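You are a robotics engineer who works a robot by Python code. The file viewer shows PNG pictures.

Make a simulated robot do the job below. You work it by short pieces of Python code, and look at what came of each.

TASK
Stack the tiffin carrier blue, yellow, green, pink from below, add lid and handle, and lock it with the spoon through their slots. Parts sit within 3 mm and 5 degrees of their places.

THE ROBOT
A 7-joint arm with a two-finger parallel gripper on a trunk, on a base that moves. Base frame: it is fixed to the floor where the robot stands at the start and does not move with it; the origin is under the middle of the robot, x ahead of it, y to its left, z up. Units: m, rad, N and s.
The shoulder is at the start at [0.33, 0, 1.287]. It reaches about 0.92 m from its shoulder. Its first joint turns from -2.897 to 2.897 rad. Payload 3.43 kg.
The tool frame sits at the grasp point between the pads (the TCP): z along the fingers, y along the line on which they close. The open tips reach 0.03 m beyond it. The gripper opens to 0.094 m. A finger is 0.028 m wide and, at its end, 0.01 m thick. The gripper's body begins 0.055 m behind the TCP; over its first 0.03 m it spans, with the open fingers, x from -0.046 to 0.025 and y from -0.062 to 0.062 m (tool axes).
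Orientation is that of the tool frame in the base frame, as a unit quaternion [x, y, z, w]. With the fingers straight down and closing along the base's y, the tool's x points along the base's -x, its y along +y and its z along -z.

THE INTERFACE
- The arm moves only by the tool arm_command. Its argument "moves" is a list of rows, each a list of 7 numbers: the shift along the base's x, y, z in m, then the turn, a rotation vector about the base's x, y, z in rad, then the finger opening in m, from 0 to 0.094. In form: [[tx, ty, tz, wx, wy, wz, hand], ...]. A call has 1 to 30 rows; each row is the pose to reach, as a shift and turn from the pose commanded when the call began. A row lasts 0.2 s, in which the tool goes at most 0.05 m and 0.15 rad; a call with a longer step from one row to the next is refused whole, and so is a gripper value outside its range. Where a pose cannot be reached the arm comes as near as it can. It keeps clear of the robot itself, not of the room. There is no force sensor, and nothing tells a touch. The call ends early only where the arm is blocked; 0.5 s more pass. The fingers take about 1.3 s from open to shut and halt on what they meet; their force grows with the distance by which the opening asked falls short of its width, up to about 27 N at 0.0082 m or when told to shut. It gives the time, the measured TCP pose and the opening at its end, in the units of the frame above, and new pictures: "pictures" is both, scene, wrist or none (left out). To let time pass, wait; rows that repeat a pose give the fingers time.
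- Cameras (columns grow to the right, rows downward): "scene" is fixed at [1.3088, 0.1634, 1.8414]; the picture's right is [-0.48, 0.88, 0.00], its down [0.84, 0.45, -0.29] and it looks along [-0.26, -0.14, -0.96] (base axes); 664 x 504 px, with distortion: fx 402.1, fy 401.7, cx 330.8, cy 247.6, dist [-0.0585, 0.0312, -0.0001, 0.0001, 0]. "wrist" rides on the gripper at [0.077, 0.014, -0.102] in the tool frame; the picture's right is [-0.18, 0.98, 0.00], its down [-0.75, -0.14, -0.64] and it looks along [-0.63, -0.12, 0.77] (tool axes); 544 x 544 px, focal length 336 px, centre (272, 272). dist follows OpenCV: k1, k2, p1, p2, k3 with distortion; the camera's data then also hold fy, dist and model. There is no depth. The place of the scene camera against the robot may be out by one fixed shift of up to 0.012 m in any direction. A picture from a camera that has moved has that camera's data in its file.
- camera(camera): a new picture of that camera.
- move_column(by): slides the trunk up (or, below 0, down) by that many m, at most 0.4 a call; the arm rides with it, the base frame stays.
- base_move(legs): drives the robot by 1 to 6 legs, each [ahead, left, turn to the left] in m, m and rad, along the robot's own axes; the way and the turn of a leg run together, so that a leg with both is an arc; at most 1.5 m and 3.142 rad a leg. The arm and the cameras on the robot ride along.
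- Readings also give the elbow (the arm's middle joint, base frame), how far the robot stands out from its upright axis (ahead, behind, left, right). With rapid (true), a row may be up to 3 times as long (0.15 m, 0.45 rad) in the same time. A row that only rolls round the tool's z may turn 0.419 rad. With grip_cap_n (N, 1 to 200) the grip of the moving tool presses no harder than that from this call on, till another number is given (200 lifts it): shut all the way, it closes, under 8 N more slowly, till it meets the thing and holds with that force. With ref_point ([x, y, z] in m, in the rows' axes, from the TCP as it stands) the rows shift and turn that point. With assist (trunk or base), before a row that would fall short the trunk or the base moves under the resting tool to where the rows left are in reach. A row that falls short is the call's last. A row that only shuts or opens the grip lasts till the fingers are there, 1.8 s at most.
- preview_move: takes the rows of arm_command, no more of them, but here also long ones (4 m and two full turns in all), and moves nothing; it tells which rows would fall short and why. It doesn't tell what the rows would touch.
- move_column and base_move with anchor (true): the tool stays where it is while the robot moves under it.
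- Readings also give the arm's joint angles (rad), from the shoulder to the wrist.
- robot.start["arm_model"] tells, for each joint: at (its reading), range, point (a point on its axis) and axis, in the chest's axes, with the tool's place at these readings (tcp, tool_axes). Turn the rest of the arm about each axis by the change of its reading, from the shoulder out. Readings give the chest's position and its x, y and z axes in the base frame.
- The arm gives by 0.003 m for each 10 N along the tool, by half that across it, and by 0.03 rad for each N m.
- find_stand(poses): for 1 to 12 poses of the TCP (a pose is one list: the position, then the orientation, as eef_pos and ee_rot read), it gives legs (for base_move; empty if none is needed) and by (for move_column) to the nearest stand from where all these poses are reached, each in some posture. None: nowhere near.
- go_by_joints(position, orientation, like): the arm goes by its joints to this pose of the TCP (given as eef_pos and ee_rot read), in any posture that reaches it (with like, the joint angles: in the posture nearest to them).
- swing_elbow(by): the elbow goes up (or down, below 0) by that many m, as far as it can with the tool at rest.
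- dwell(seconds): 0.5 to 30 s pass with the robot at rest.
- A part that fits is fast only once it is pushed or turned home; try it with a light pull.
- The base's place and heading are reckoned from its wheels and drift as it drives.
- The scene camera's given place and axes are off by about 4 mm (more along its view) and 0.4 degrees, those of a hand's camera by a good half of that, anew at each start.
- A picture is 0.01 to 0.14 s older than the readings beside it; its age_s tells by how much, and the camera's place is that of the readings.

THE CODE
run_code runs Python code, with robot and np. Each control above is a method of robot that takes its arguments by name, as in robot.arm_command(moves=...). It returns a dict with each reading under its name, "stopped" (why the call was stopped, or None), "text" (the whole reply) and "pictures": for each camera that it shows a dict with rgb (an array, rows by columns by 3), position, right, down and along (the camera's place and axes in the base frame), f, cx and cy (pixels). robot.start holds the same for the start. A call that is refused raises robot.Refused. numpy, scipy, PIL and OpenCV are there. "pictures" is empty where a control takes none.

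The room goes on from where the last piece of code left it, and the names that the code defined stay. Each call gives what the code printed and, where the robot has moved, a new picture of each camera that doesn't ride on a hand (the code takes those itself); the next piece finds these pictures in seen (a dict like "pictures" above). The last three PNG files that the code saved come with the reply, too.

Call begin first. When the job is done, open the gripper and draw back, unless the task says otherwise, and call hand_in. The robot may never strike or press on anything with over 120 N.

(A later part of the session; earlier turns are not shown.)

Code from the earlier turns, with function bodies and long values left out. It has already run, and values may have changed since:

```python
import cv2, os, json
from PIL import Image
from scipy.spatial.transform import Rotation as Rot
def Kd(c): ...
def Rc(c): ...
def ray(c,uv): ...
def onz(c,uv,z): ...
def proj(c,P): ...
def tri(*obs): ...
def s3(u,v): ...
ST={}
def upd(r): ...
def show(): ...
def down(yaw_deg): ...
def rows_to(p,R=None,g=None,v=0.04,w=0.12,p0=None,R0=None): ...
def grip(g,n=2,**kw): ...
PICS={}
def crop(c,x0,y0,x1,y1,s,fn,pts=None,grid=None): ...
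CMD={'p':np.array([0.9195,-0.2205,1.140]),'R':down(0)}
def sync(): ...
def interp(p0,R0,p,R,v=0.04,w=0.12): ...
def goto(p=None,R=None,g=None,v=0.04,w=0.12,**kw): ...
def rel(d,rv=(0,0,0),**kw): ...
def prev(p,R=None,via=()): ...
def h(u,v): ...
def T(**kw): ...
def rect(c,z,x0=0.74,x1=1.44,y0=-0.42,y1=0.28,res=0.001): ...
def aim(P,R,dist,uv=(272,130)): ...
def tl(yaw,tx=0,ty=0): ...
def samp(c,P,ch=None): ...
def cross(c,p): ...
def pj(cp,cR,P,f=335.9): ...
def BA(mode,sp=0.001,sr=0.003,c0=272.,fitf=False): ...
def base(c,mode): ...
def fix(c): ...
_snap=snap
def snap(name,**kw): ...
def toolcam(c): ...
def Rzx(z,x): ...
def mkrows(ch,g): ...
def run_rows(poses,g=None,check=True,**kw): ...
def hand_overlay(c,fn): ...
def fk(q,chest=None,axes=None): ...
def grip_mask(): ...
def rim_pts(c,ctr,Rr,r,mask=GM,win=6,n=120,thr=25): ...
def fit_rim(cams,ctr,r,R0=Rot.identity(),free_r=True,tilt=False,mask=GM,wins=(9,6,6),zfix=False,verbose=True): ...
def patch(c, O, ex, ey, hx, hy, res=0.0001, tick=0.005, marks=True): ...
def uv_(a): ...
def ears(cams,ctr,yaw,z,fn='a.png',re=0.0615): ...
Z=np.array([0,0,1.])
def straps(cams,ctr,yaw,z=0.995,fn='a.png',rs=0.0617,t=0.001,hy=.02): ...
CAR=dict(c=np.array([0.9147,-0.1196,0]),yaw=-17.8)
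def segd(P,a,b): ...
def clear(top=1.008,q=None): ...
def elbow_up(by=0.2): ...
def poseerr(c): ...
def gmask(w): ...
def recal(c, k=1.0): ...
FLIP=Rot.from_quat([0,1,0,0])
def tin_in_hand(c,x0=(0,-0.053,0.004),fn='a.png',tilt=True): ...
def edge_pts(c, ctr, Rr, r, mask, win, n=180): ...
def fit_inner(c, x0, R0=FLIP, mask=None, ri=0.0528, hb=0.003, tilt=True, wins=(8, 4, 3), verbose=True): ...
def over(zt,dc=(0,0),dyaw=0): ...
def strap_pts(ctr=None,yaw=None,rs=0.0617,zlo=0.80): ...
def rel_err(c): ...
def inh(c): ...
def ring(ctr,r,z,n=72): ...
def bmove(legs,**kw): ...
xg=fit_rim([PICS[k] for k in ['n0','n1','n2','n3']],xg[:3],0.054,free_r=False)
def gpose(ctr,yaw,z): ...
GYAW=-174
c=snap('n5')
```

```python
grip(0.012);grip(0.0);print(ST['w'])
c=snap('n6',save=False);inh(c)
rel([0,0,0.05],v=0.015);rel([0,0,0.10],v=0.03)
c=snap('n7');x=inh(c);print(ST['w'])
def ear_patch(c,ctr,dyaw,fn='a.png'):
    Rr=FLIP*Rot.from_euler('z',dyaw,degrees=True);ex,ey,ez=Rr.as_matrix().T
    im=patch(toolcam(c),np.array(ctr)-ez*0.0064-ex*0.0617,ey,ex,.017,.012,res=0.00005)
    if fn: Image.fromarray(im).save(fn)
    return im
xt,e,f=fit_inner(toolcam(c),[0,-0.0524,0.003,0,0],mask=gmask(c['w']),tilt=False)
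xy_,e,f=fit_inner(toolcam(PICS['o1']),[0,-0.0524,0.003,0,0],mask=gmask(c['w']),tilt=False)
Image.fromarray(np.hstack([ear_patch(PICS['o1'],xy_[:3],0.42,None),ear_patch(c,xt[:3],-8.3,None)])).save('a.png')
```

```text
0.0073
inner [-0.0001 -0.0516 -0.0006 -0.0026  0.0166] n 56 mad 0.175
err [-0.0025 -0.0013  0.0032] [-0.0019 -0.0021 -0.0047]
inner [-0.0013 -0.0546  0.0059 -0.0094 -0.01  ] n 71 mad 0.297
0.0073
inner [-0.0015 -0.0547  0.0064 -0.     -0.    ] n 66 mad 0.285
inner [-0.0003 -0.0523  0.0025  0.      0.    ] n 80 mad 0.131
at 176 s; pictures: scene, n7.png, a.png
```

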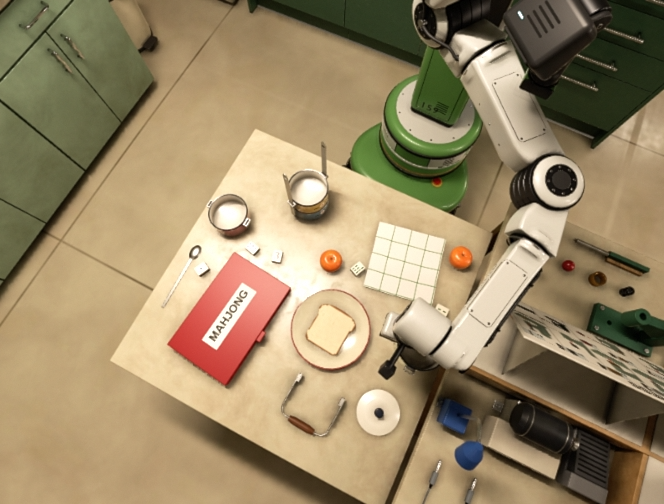

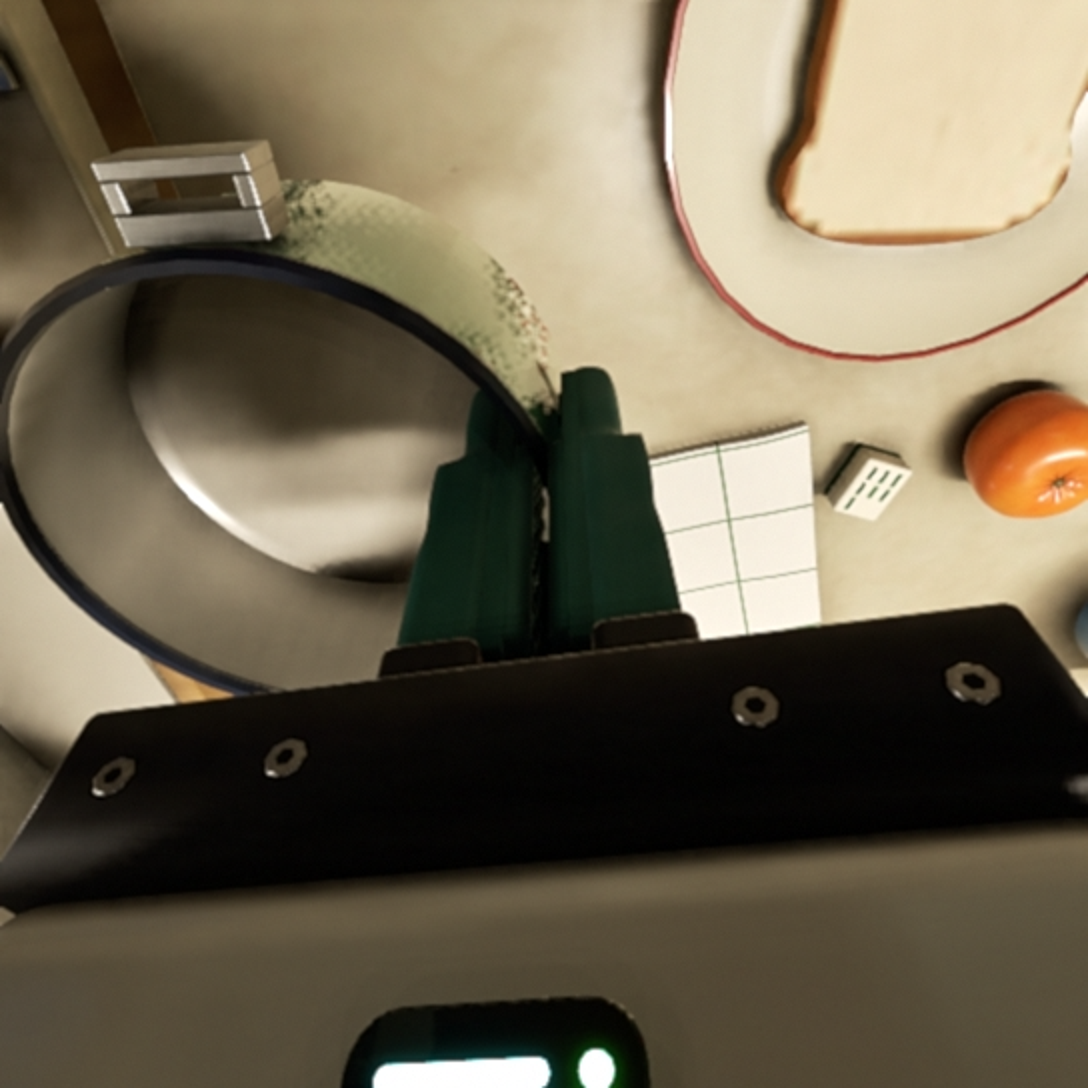

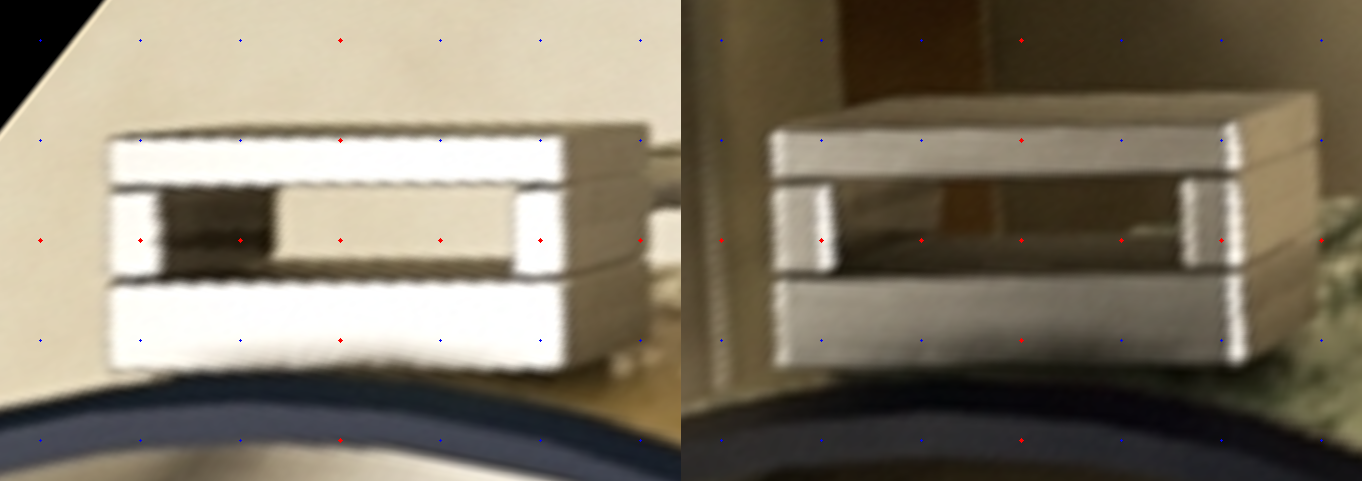

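```python
def dif(a,b,box=(0,30,330,360),s=3,fn='b.png'):
    f=lambda k:cv2.equalizeHist(PICS[k]['rgb'].mean(2).astype(np.uint8))
    d=np.dstack([f(a),f(b),f(b)]);return crop(dict(rgb=d),*box,s,fn)
dif('n6','n7')
goto([1.14,0.20,1.10],down(-174),v=0.03)
goto([1.10,0.10,1.10],down(-90),w=0.1)
goto([1.05,0.02,1.10],down(-9.5),w=0.1)
c=snap('n8');x=inh(c);show();poseerr(c)
```

```text
inner [-0.0011 -0.0536  0.0045 -0.0176 -0.005 ] n 83 mad 0.149
t 185.7 p [1.0482 0.0206 1.1016] q [0.082  0.9966 0.001  0.001 ] w 0.0073 
 j [-0.873, 1.445, 1.379, 1.904, -1.513, -1.796, -0.866] elbow [0.9077, 0.3079, 1.2369] base [0.3055, 0.0578, -0.018] chest [0.6382, 0.0561, 1.2752]
true-cmd [-0.0008  0.0002  0.0012] [ 0.0028 -0.0002  0.0011]
at 186 s; pictures: scene, b.png, n8.png
```

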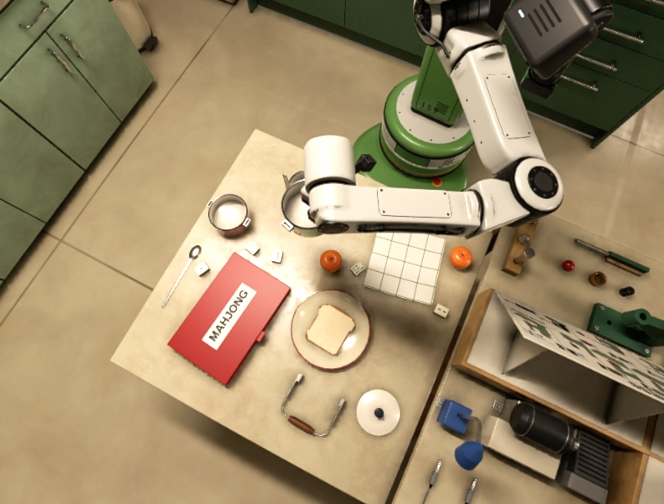

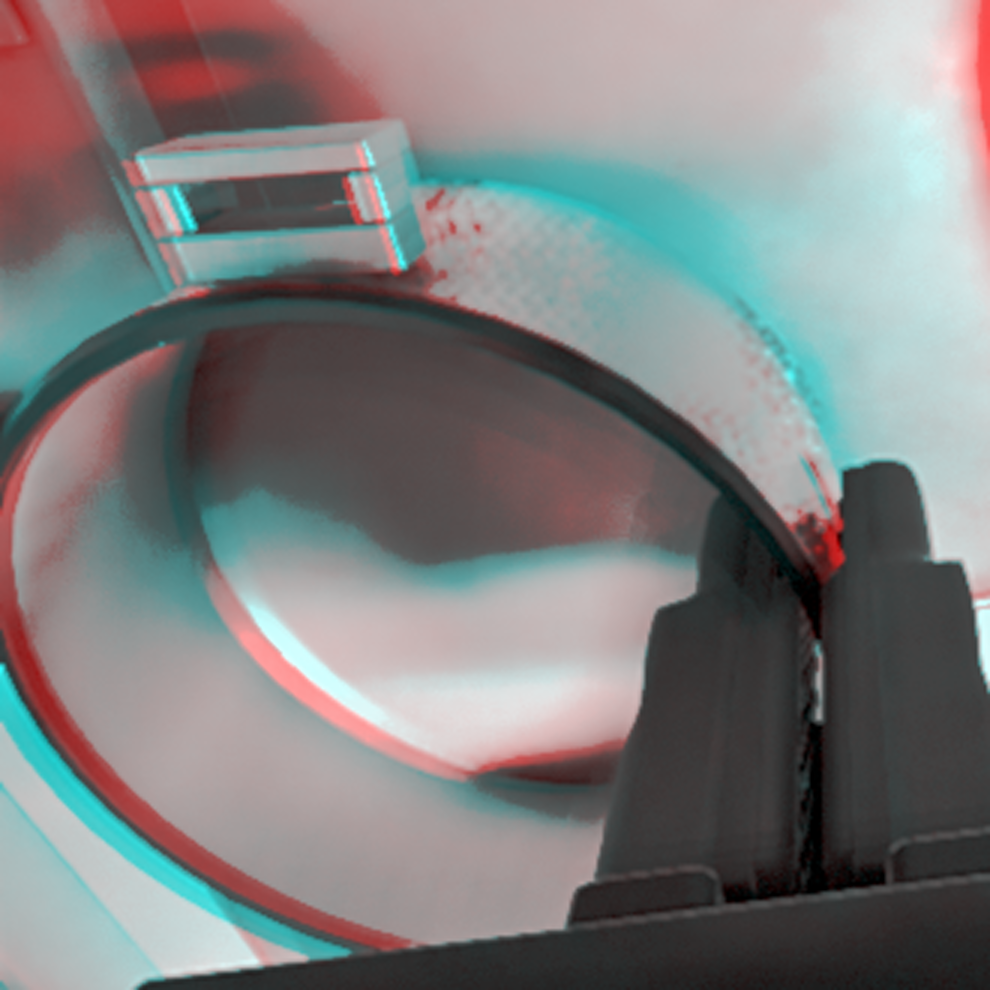

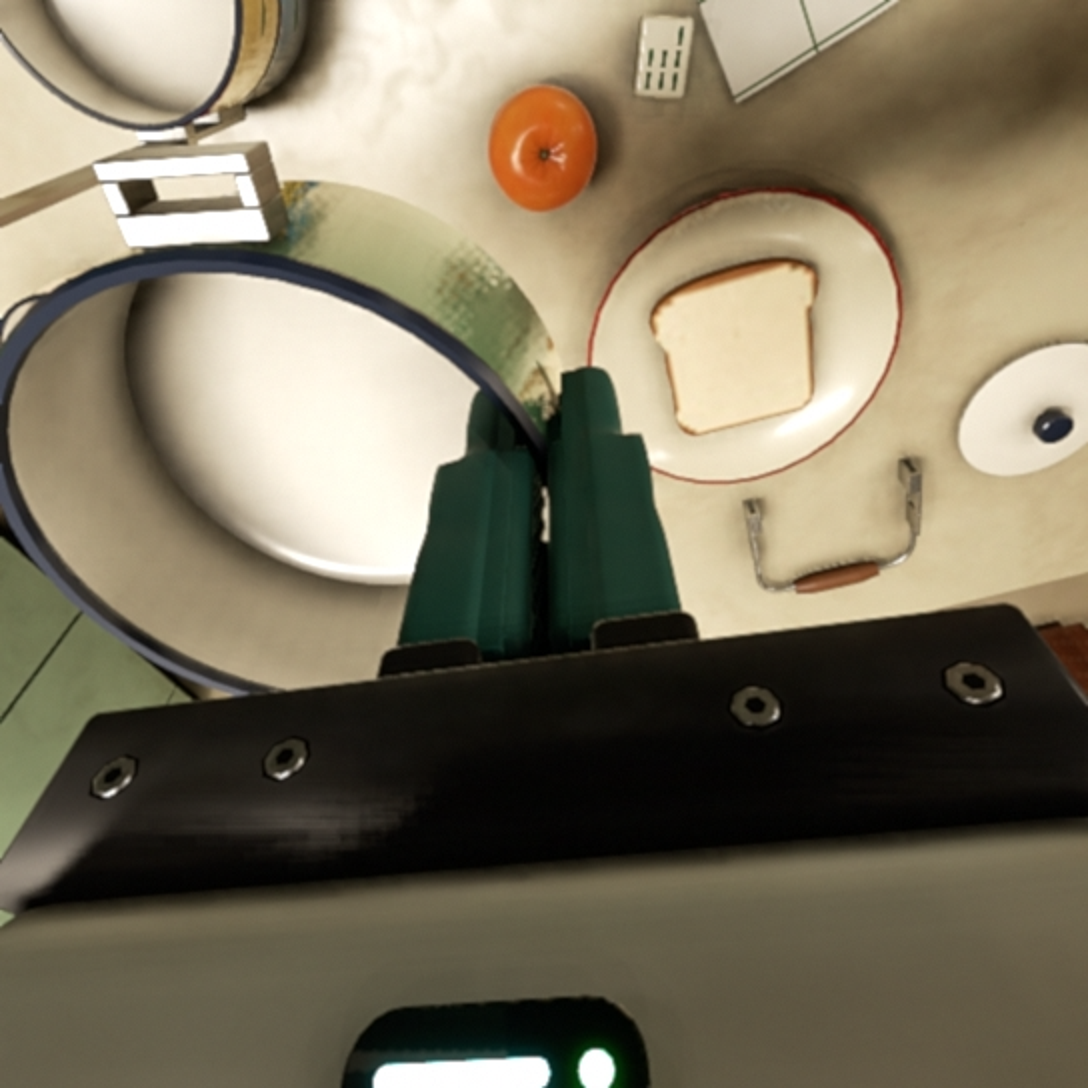

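```python
xref=inh(PICS['o1']);xtrue=np.array([-0.0002,-0.0524,0.0025,0,0])
def held_pose(c,dyaw):
    x=inh(c)-xref+xtrue
    return x[:3],Rot.from_rotvec([x[3],x[4],0])*FLIP*Rot.from_euler('z',dyaw,degrees=True)
def ear_patch2(c,hp,fn='a.png'):
    ex,ey,ez=hp[1].as_matrix().T
    im=patch(toolcam(c),hp[0]-ez*0.0064-ex*0.0617,ey,ex,.017,.012,res=0.00005)
    if fn: Image.fromarray(im).save(fn)
    return im
hp=held_pose(PICS['n8'],-8.3);print(hp[0])
Image.fromarray(np.hstack([ear_patch2(PICS['o1'],held_pose(PICS['o1'],0.42),None),ear_patch2(PICS['n8'],hp,None)])).save('a.png')
s,n=uv_(CAR['yaw'])
goto(CAR['c']-n*0.04+s*0.0+Z*1.10,down(-18),v=0.025)
c=snap('m0');poseerr(c);show()
crop(c,250,0,480,300,4,'b.png',proj(c,np.vstack([strap_pts(zlo=0.85),ring(CAR['c'],0.054,0.847)])));
```

```text
inner [-0.0006 -0.0531  0.0038  0.0123 -0.0007] n 80 mad 0.148
inner [-0.0011 -0.0536  0.0045 -0.0176 -0.005 ] n 83 mad 0.149
[-0.0007 -0.0529  0.0033]
inner [-0.0006 -0.0531  0.0038  0.0123 -0.0007] n 80 mad 0.148
true-cmd [ 0.0015  0.0016 -0.0007] [0.0006 0.0043 0.005 ]
t 189.0 p [ 0.9031 -0.1553  1.0997] q [ 0.154   0.9881  0.     -0.002 ] w 0.0073 
 j [-0.398, 1.546, 1.438, 2.154, -1.627, -1.695, -1.466] elbow [0.9989, 0.1584, 1.259] base [0.3055, 0.0578, -0.018] chest [0.6367, 0.0542, 1.2658]
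at 189 s; pictures: scene, a.png, m0.png, b.png
```

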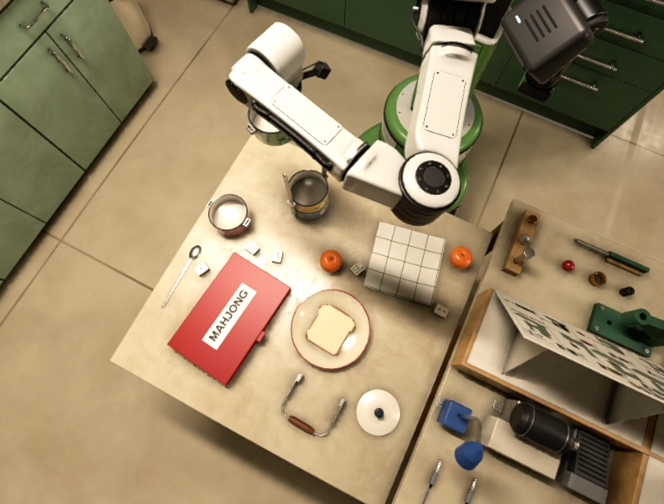

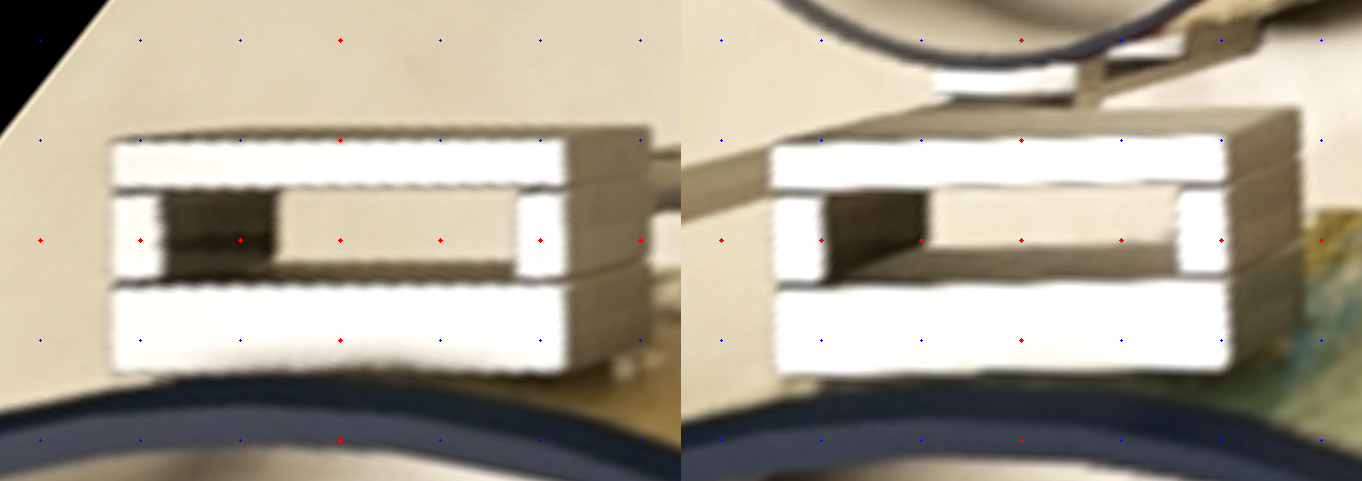

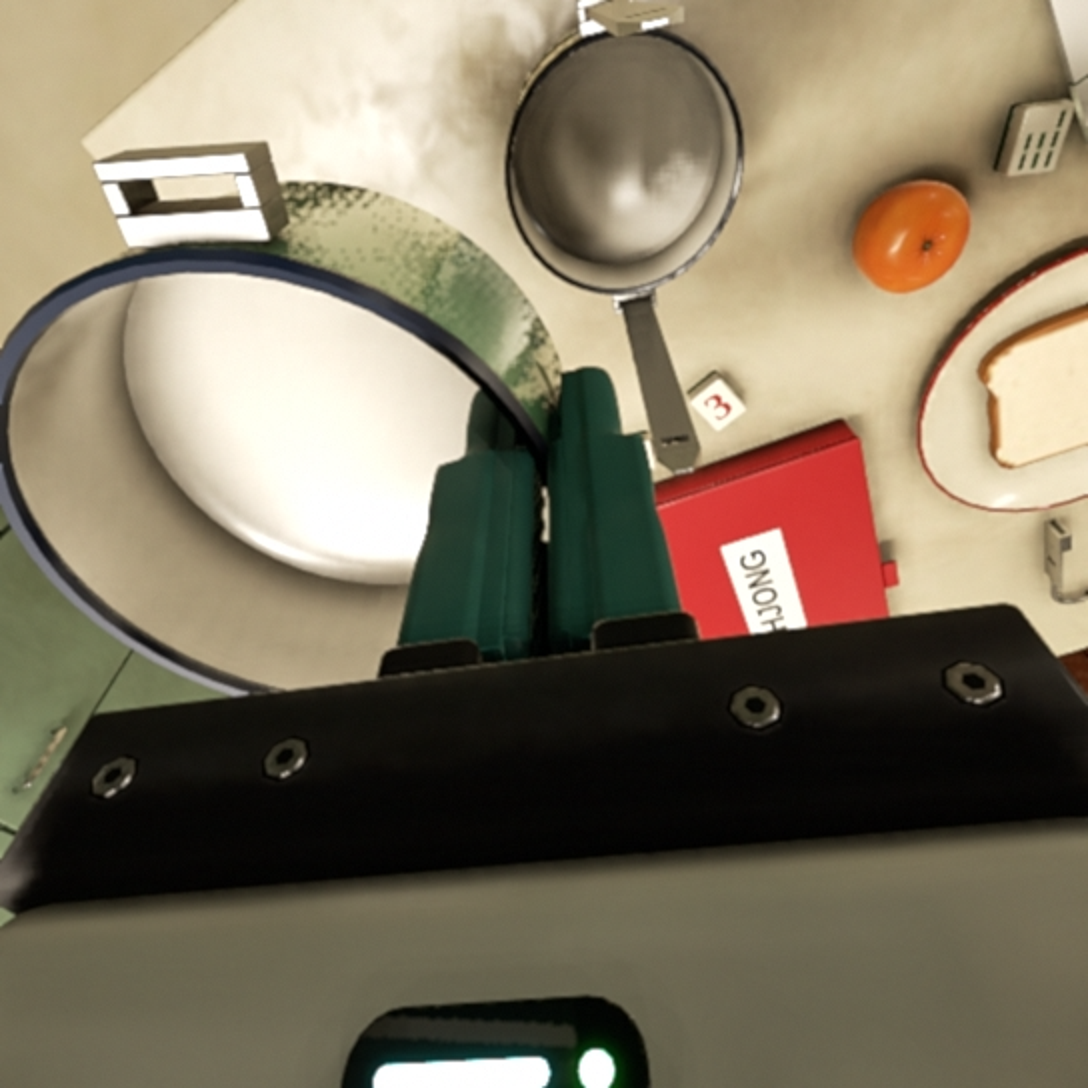

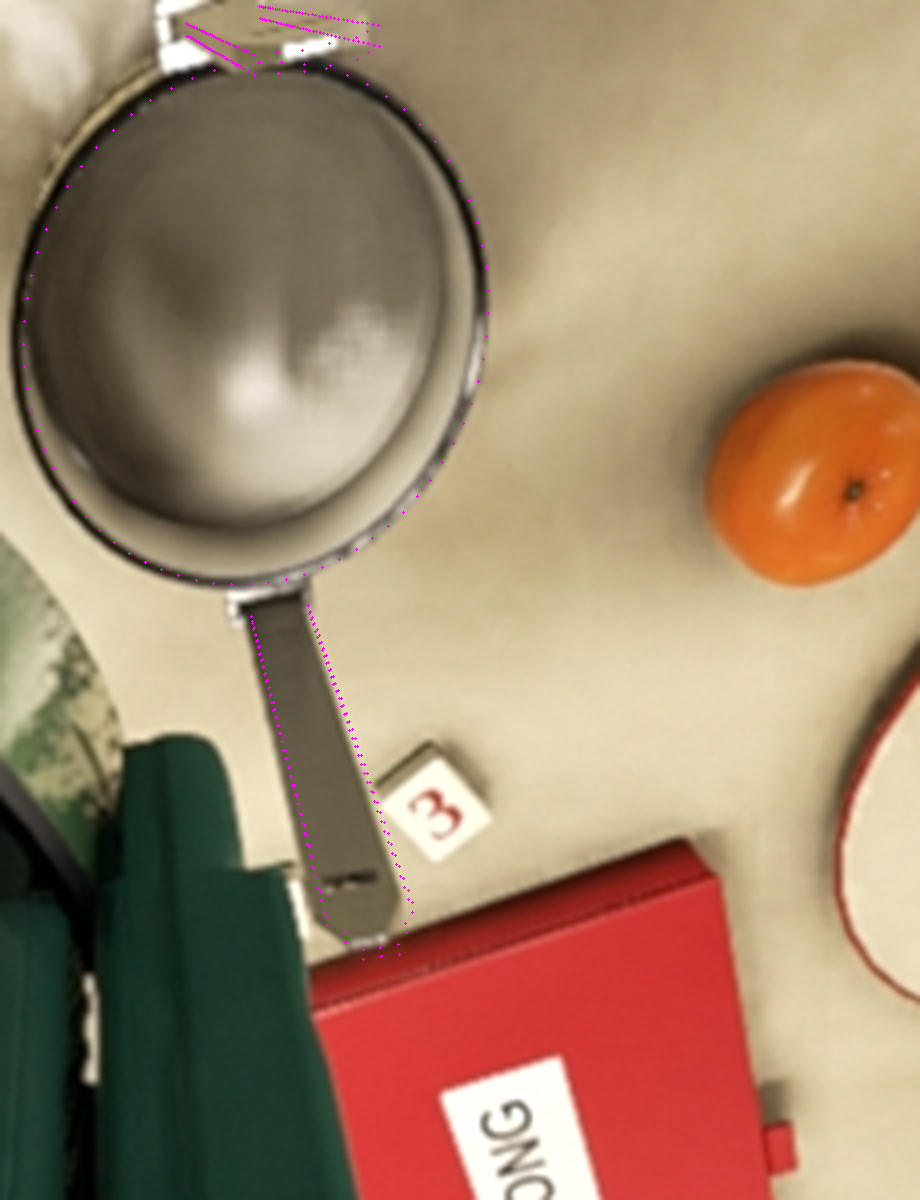

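```python
hp=held_pose(PICS['m0'],-7.4)
goto(CAR['c']-n*0.055-s*0.02+Z*1.085,down(-18),v=0.025)
c=snap('m1',save=False);poseerr(c)
def tips(names,z=1.0067,fn='a.png',rs=0.0617,ctr=None,yaw=None):
    ctr=CAR['c'] if ctr is None else ctr
    s,n=uv_(CAR['yaw'] if yaw is None else yaw);O=np.array([ctr[0],ctr[1],z])
    Image.fromarray(np.vstack([np.hstack([patch(PICS[k],O+sg*rs*s,n,s,.010,.008,res=0.0001,tick=0.002) for k in names]) for sg in (-1,1)])).save(fn)
tips(['s0','s2','s3','t0','o2','o3','v3','v5'])
tips(['m0','m1'],fn='b.png')
```

```text
inner [-0.001  -0.0533  0.0041 -0.0211 -0.0045] n 87 mad 0.14
true-cmd [-0.0006  0.001   0.0005] [ 0.0036  0.0052 -0.0043]
at 190 s; pictures: scene, a.png, b.png
```

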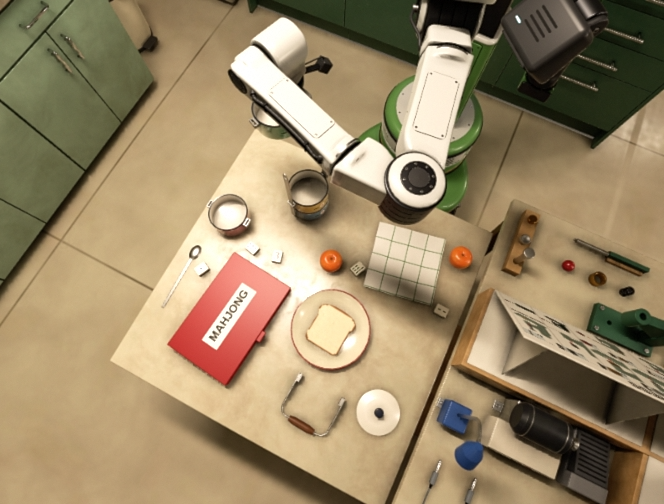

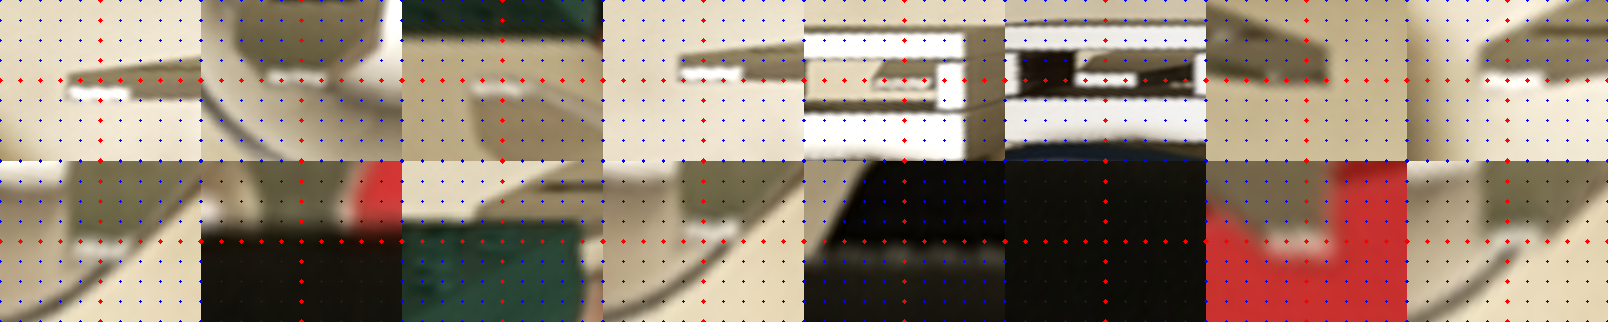

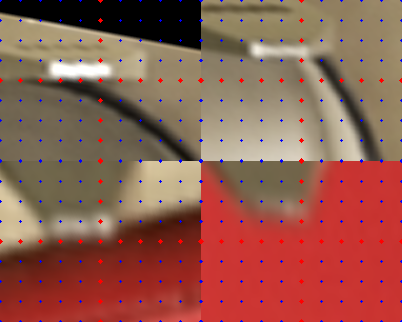

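```python
CAR['c']=CAR['c']-0.0021*s-0.0021*n
def over2(zrim,dc=(0,0),dyaw=0):
    R=Rot.from_euler('z',CAR['yaw']+dyaw,degrees=True)*hp[1].inv();s,n=uv_(CAR['yaw'])
    return CAR['c']+s*dc[0]+n*dc[1]+Z*zrim-R.apply(hp[0]),R
def rel2(c):
    s,n=uv_(CAR['yaw']);o=[]
    for sg in (-1,1):
        e=c['P']+c['R'].apply(hp[0]+hp[1].apply([sg*0.0617,0,-0.010]))-(CAR['c']+sg*0.0617*s)
        o.append('(%.1f %.1f z%.4f)'%(e@s*1000,e@n*1000,e[2]))
    print('ear-strap',*o,'rim z %.4f'%(c['P']+c['R'].apply(hp[0]))[2])
def tip_view(c,fn='a.png'):
    # plane at tip height, axes and origin of the held tin's near slot
    Rw=c['R']*hp[1];ex,ey,ez=Rw.as_matrix().T
    O=c['P']+c['R'].apply(hp[0])-ex*0.0617;O[2]=1.0067
    im=patch(c,O,ey,ex,.017,.010,res=0.00005,tick=0.002)
    if fn: Image.fromarray(im).save(fn)
    return im
goto(*over2(1.082),v=0.02)
c=snap('m2',save=False);rel2(c);poseerr(c);recal(c,0.5)
goto(*over2(1.04),v=0.01)
c=snap('m3',save=False);rel2(c);poseerr(c);recal(c,0.4)
goto(*over2(1.0255),v=0.004)
c=snap('m4');rel2(c);poseerr(c);tip_view(c);inh(c);clear()
```

```text
ear-strap (-2.2 0.1 z1.0711) (-2.2 0.2 z1.0711) rim z 1.0811
true-cmd [-0.0021  0.0008 -0.0007] [ 0.0037 -0.0012  0.0002]
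ear-strap (-0.2 -0.3 z1.0306) (-0.2 -0.2 z1.0299) rim z 1.0403
true-cmd [-0.0002 -0.0002  0.0002] [0.0006 0.0058 0.0005]
ear-strap (1.5 -1.3 z1.0182) (1.5 -1.2 z1.0176) rim z 1.0279
true-cmd [ 0.001  -0.0016  0.0024] [-0.      0.0049  0.0009]
inner [-0.001  -0.0535  0.0044 -0.0196 -0.0055] n 86 mad 0.156
clear {'upper': 0.287, 'fore': 0.178, 'hp': 0.183, 'hm': 0.191, 'fp': 0.183, 'fm': 0.192} elbow [0.9378 0.2653 1.2038] a6 [-0.9989 -0.0437  0.0158] j [-0.733, 1.382, 1.587, 2.248, -1.429, -1.646, -1.344]
at 196 s; pictures: scene, m4.png, a.png
```

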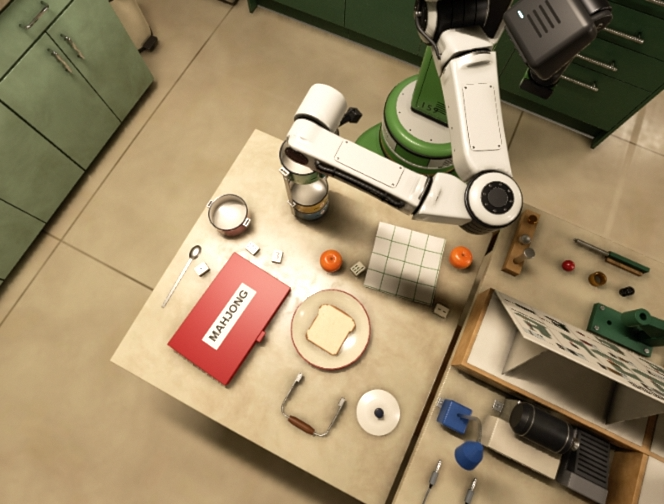

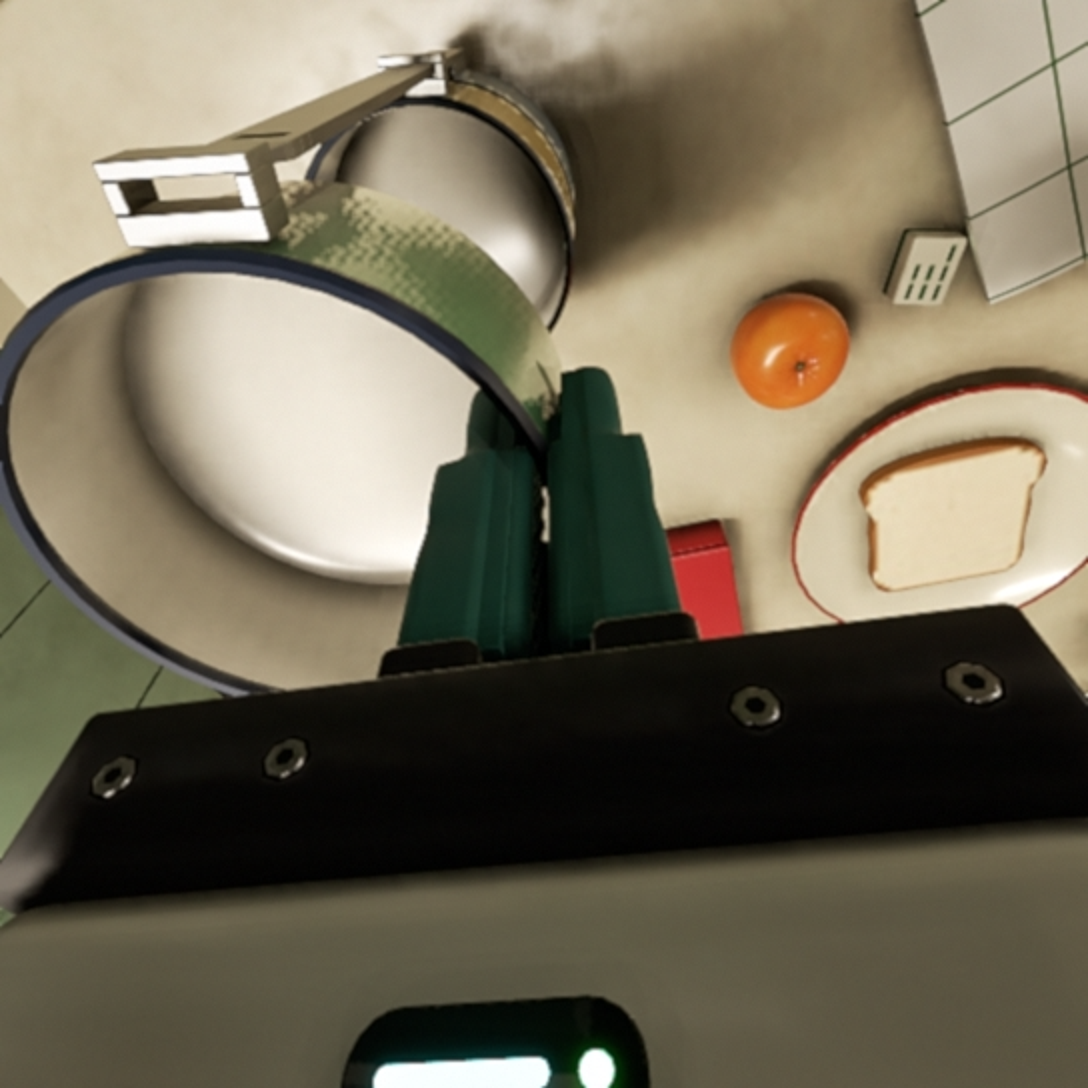

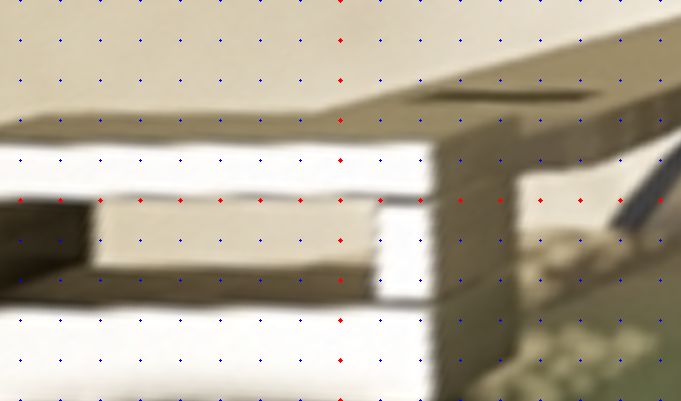

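```python
def slot_view(c,ctr,yaw,z=0.9865):
    s,n=uv_(yaw);O=np.array([ctr[0],ctr[1],z])-0.0617*s
    return patch(c,O,n,s,.012,.008,res=0.00005,tick=0.002)
old=CAR['c']+0.0021*s+0.0021*n
Image.fromarray(np.vstack([np.hstack([slot_view(PICS[k],old,CAR['yaw']) for k in ['o1','t0','s2']]),np.hstack([slot_view(PICS[k],CAR['c'],CAR['yaw']) for k in ['m2','m3','m4']])])).save('a.png')
```

```text
at 196 s; pictures: a.png
```

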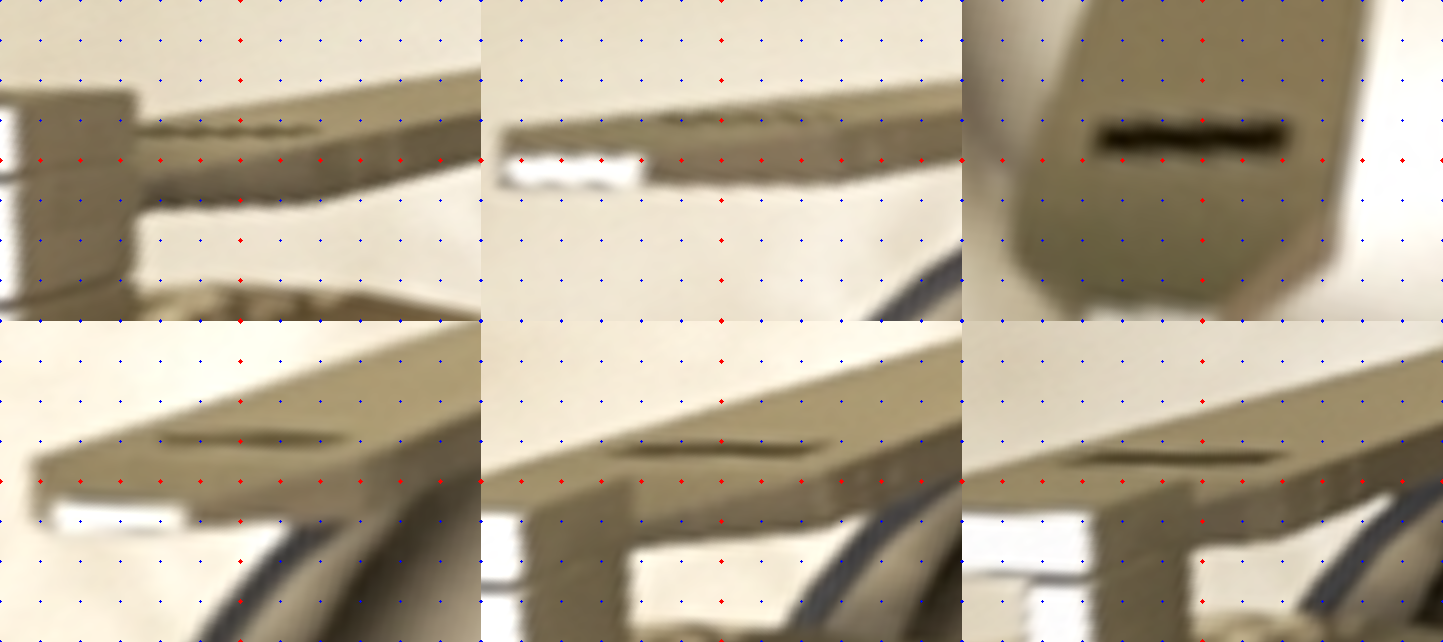

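```python
goto(*over2(1.020,(-0.0008,0.0002)),v=0.003)
c=snap('m5',save=False);rel2(c);poseerr(c);i1=tip_view(c,None)
Image.fromarray(i1).save('a.png')
```

```text
ear-strap (1.4 0.8 z1.0122) (1.4 1.0 z1.0116) rim z 1.0219
true-cmd [ 0.0023 -0.      0.0019] [0.0013 0.0047 0.001 ]
at 198 s; pictures: scene, a.png
```

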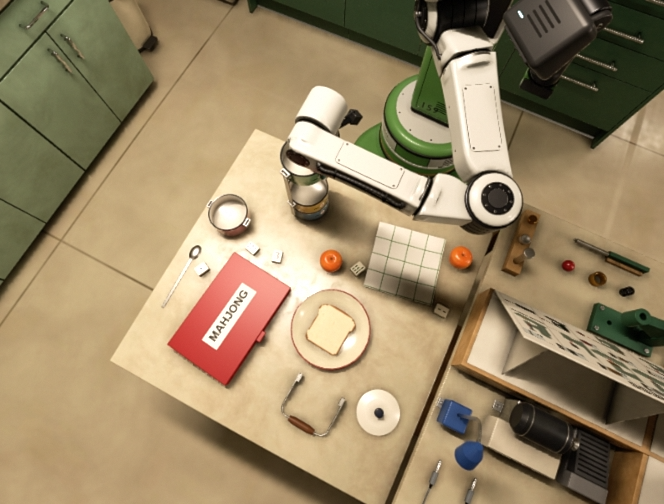

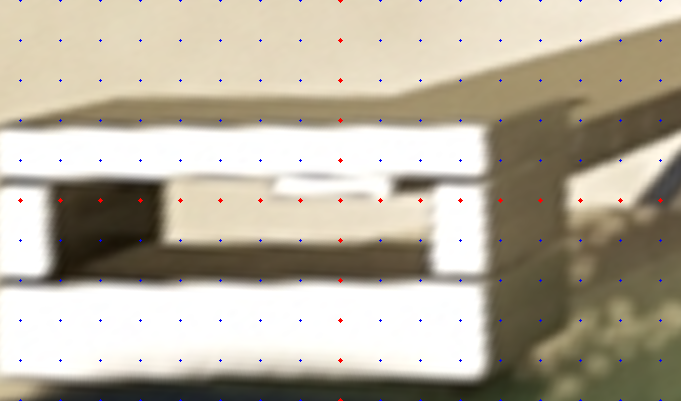

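```python
CMD['p']=CMD['p']+0.0014*s+Z*0.001
goto(*over2(1.012),v=0.003)
c=snap('m6',save=False);rel2(c);i1=tip_view(c,None);inh(c)
goto(*over2(1.0),v=0.003)
c=snap('m7',save=False);rel2(c);i2=tip_view(c,None);inh(c)
goto(*over2(0.985),v=0.004)
c=snap('m8');rel2(c);inh(c)
Image.fromarray(np.hstack([i1,i2])).save('a.png')
sc=_snap('sc',cam='scene',save=False)
crop(sc,250,110,370,240,8,'b.png');
```

```text
ear-strap (0.0 1.1 z1.0020) (0.0 1.3 z1.0013) rim z 1.0116
inner [-0.001  -0.0535  0.0044 -0.02   -0.0054] n 86 mad 0.134
ear-strap (-0.6 0.0 z0.9918) (-0.6 0.1 z0.9913) rim z 1.0015
inner [-0.001  -0.0535  0.0044 -0.02   -0.0051] n 86 mad 0.132
ear-strap (0.5 -0.5 z0.9758) (0.5 -0.4 z0.9750) rim z 0.9854
inner [-0.001  -0.0535  0.0044 -0.0198 -0.0053] n 86 mad 0.141
at 204 s; pictures: scene, m8.png, a.png, b.png
```

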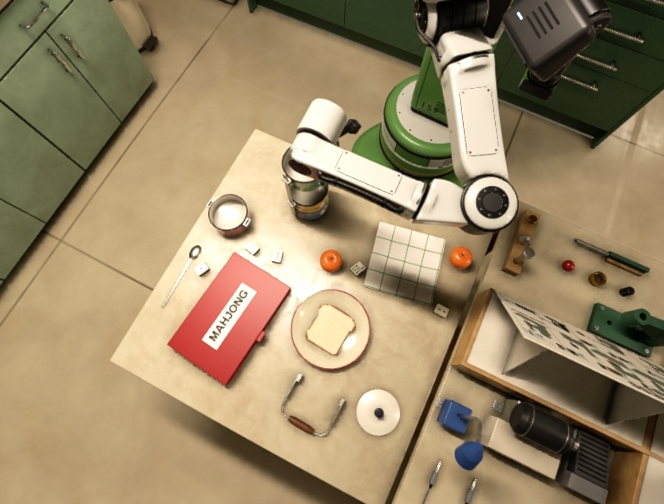

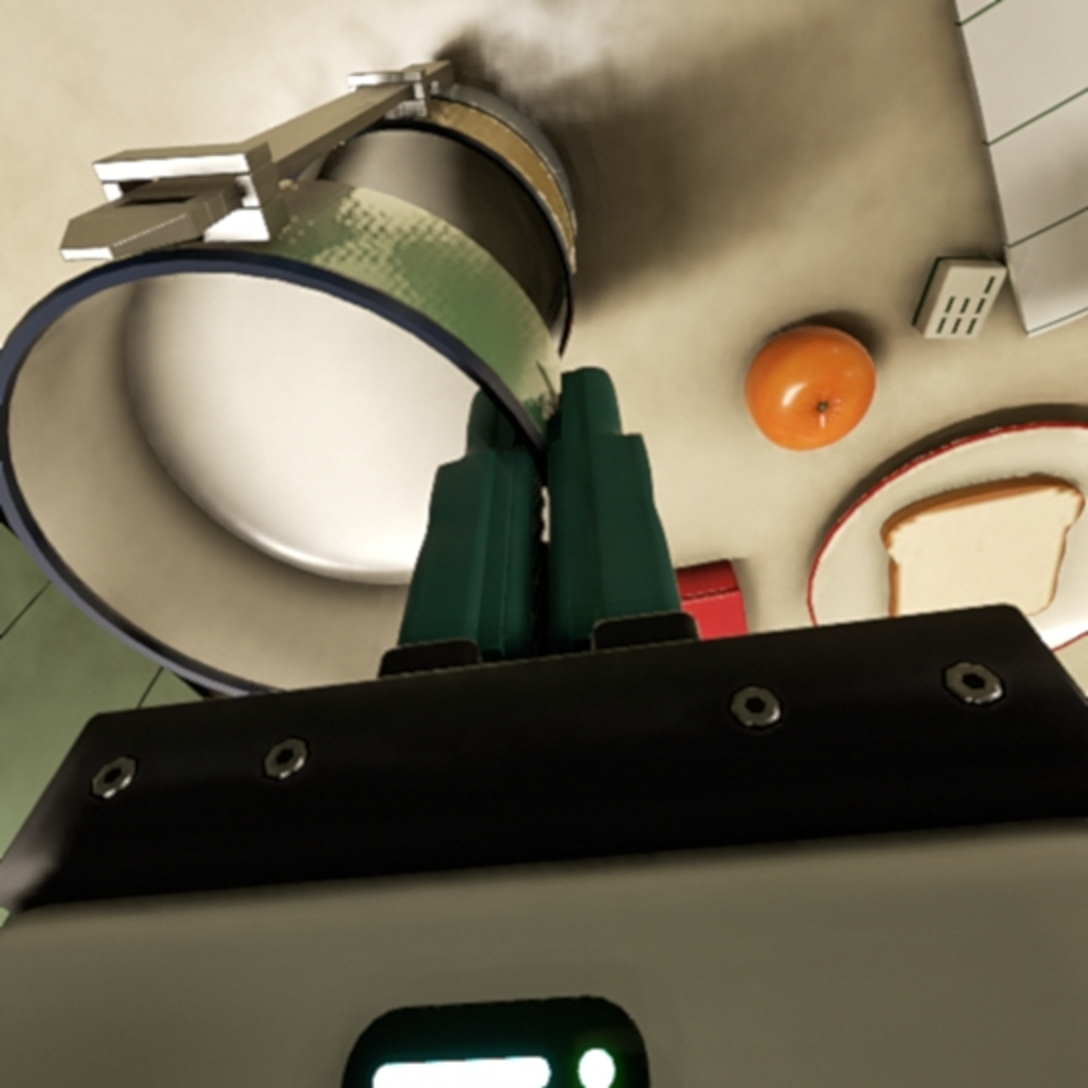

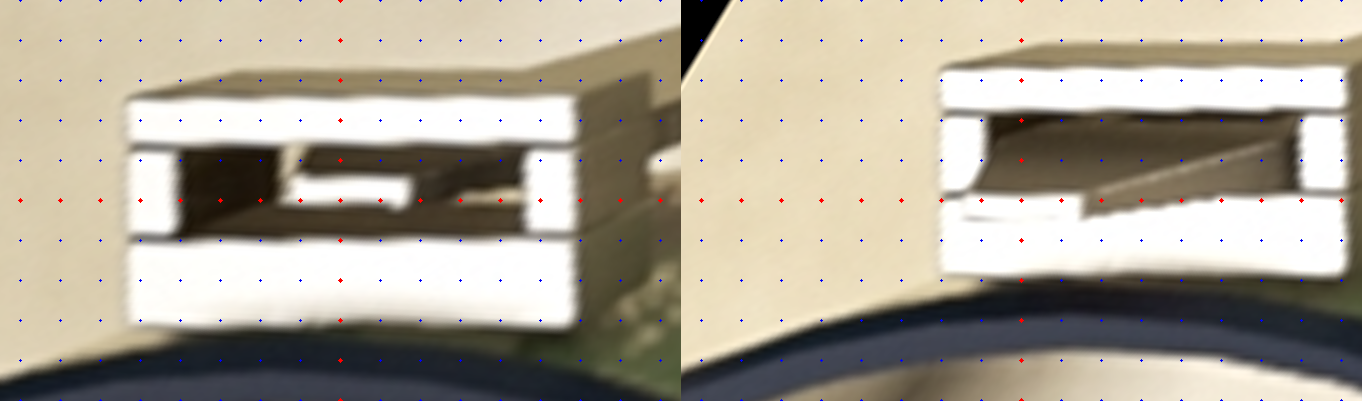

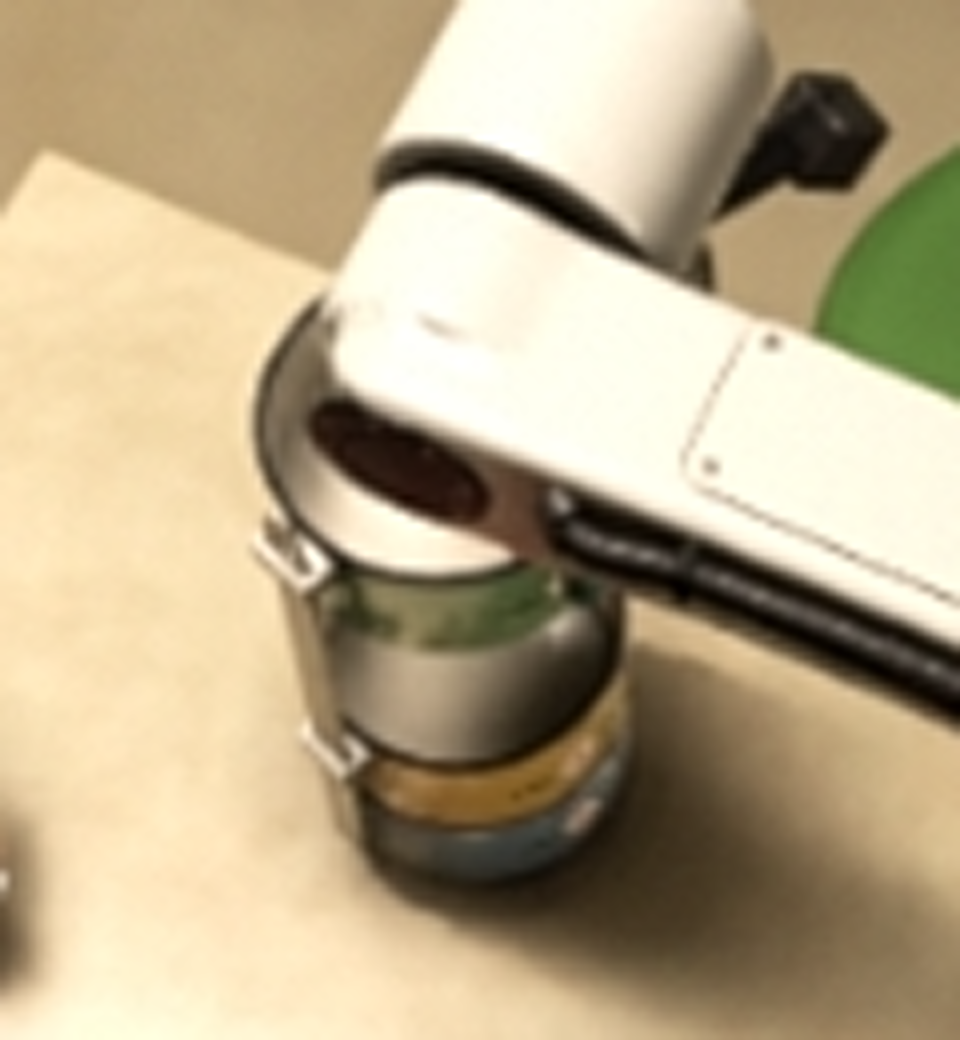

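```python
for zr in (0.95,0.925,0.91):
    goto(*over2(zr),v=0.007)
    c=snap('m9',save=False);rel2(c);inh(c)
clear()
for zr in (0.904,0.901,0.899,0.897):
    goto(*over2(zr),v=0.003)
    c=snap('m9',save=False);print(zr,end=' ');rel2(c);inh(c)
crop(c,0,30,544,330,3,'a.png');
```

```text
ear-strap (-1.2 -0.4 z0.9399) (-1.2 -0.1 z0.9393) rim z 0.9496
inner [-0.001  -0.0534  0.0042 -0.0217 -0.0048] n 75 mad 0.142
ear-strap (-0.9 0.9 z0.9152) (-0.9 0.9 z0.9142) rim z 0.9247
inner [-0.0011 -0.0536  0.0046 -0.0172 -0.0056] n 84 mad 0.166
ear-strap (-0.4 0.5 z0.9002) (-0.4 0.5 z0.8996) rim z 0.9099
inner [-0.0011 -0.0536  0.0046 -0.0177 -0.0059] n 86 mad 0.168
clear {'upper': 0.274, 'fore': 0.074, 'hp': 0.068, 'hm': 0.088, 'fp': 0.068, 'fm': 0.091} elbow [0.9152 0.2678 1.1438] a6 [-0.9924 -0.1214  0.0188] j [-0.777, 1.239, 1.848, 2.155, -1.162, -1.506, -1.267]
0.904 ear-strap (0.4 0.5 z0.8956) (0.4 0.4 z0.8949) rim z 0.9053
inner [-0.0011 -0.0536  0.0045 -0.0183 -0.0051] n 82 mad 0.138
0.901 ear-strap (-0.1 0.0 z0.8920) (-0.1 0.0 z0.8913) rim z 0.9017
inner [-0.001  -0.0534  0.0042 -0.0212 -0.0048] n 78 mad 0.158
0.899 ear-strap (-1.4 0.8 z0.8902) (-1.4 0.8 z0.8896) rim z 0.8999
inner [-0.001  -0.0535  0.0043 -0.0201 -0.0052] n 80 mad 0.129
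0.897 ear-strap (-1.5 0.6 z0.8901) (-1.5 0.7 z0.8897) rim z 0.8999
inner [-0.001  -0.0534  0.0042 -0.0222 -0.0049] n 78 mad 0.128
at 214 s; pictures: scene, a.png
```

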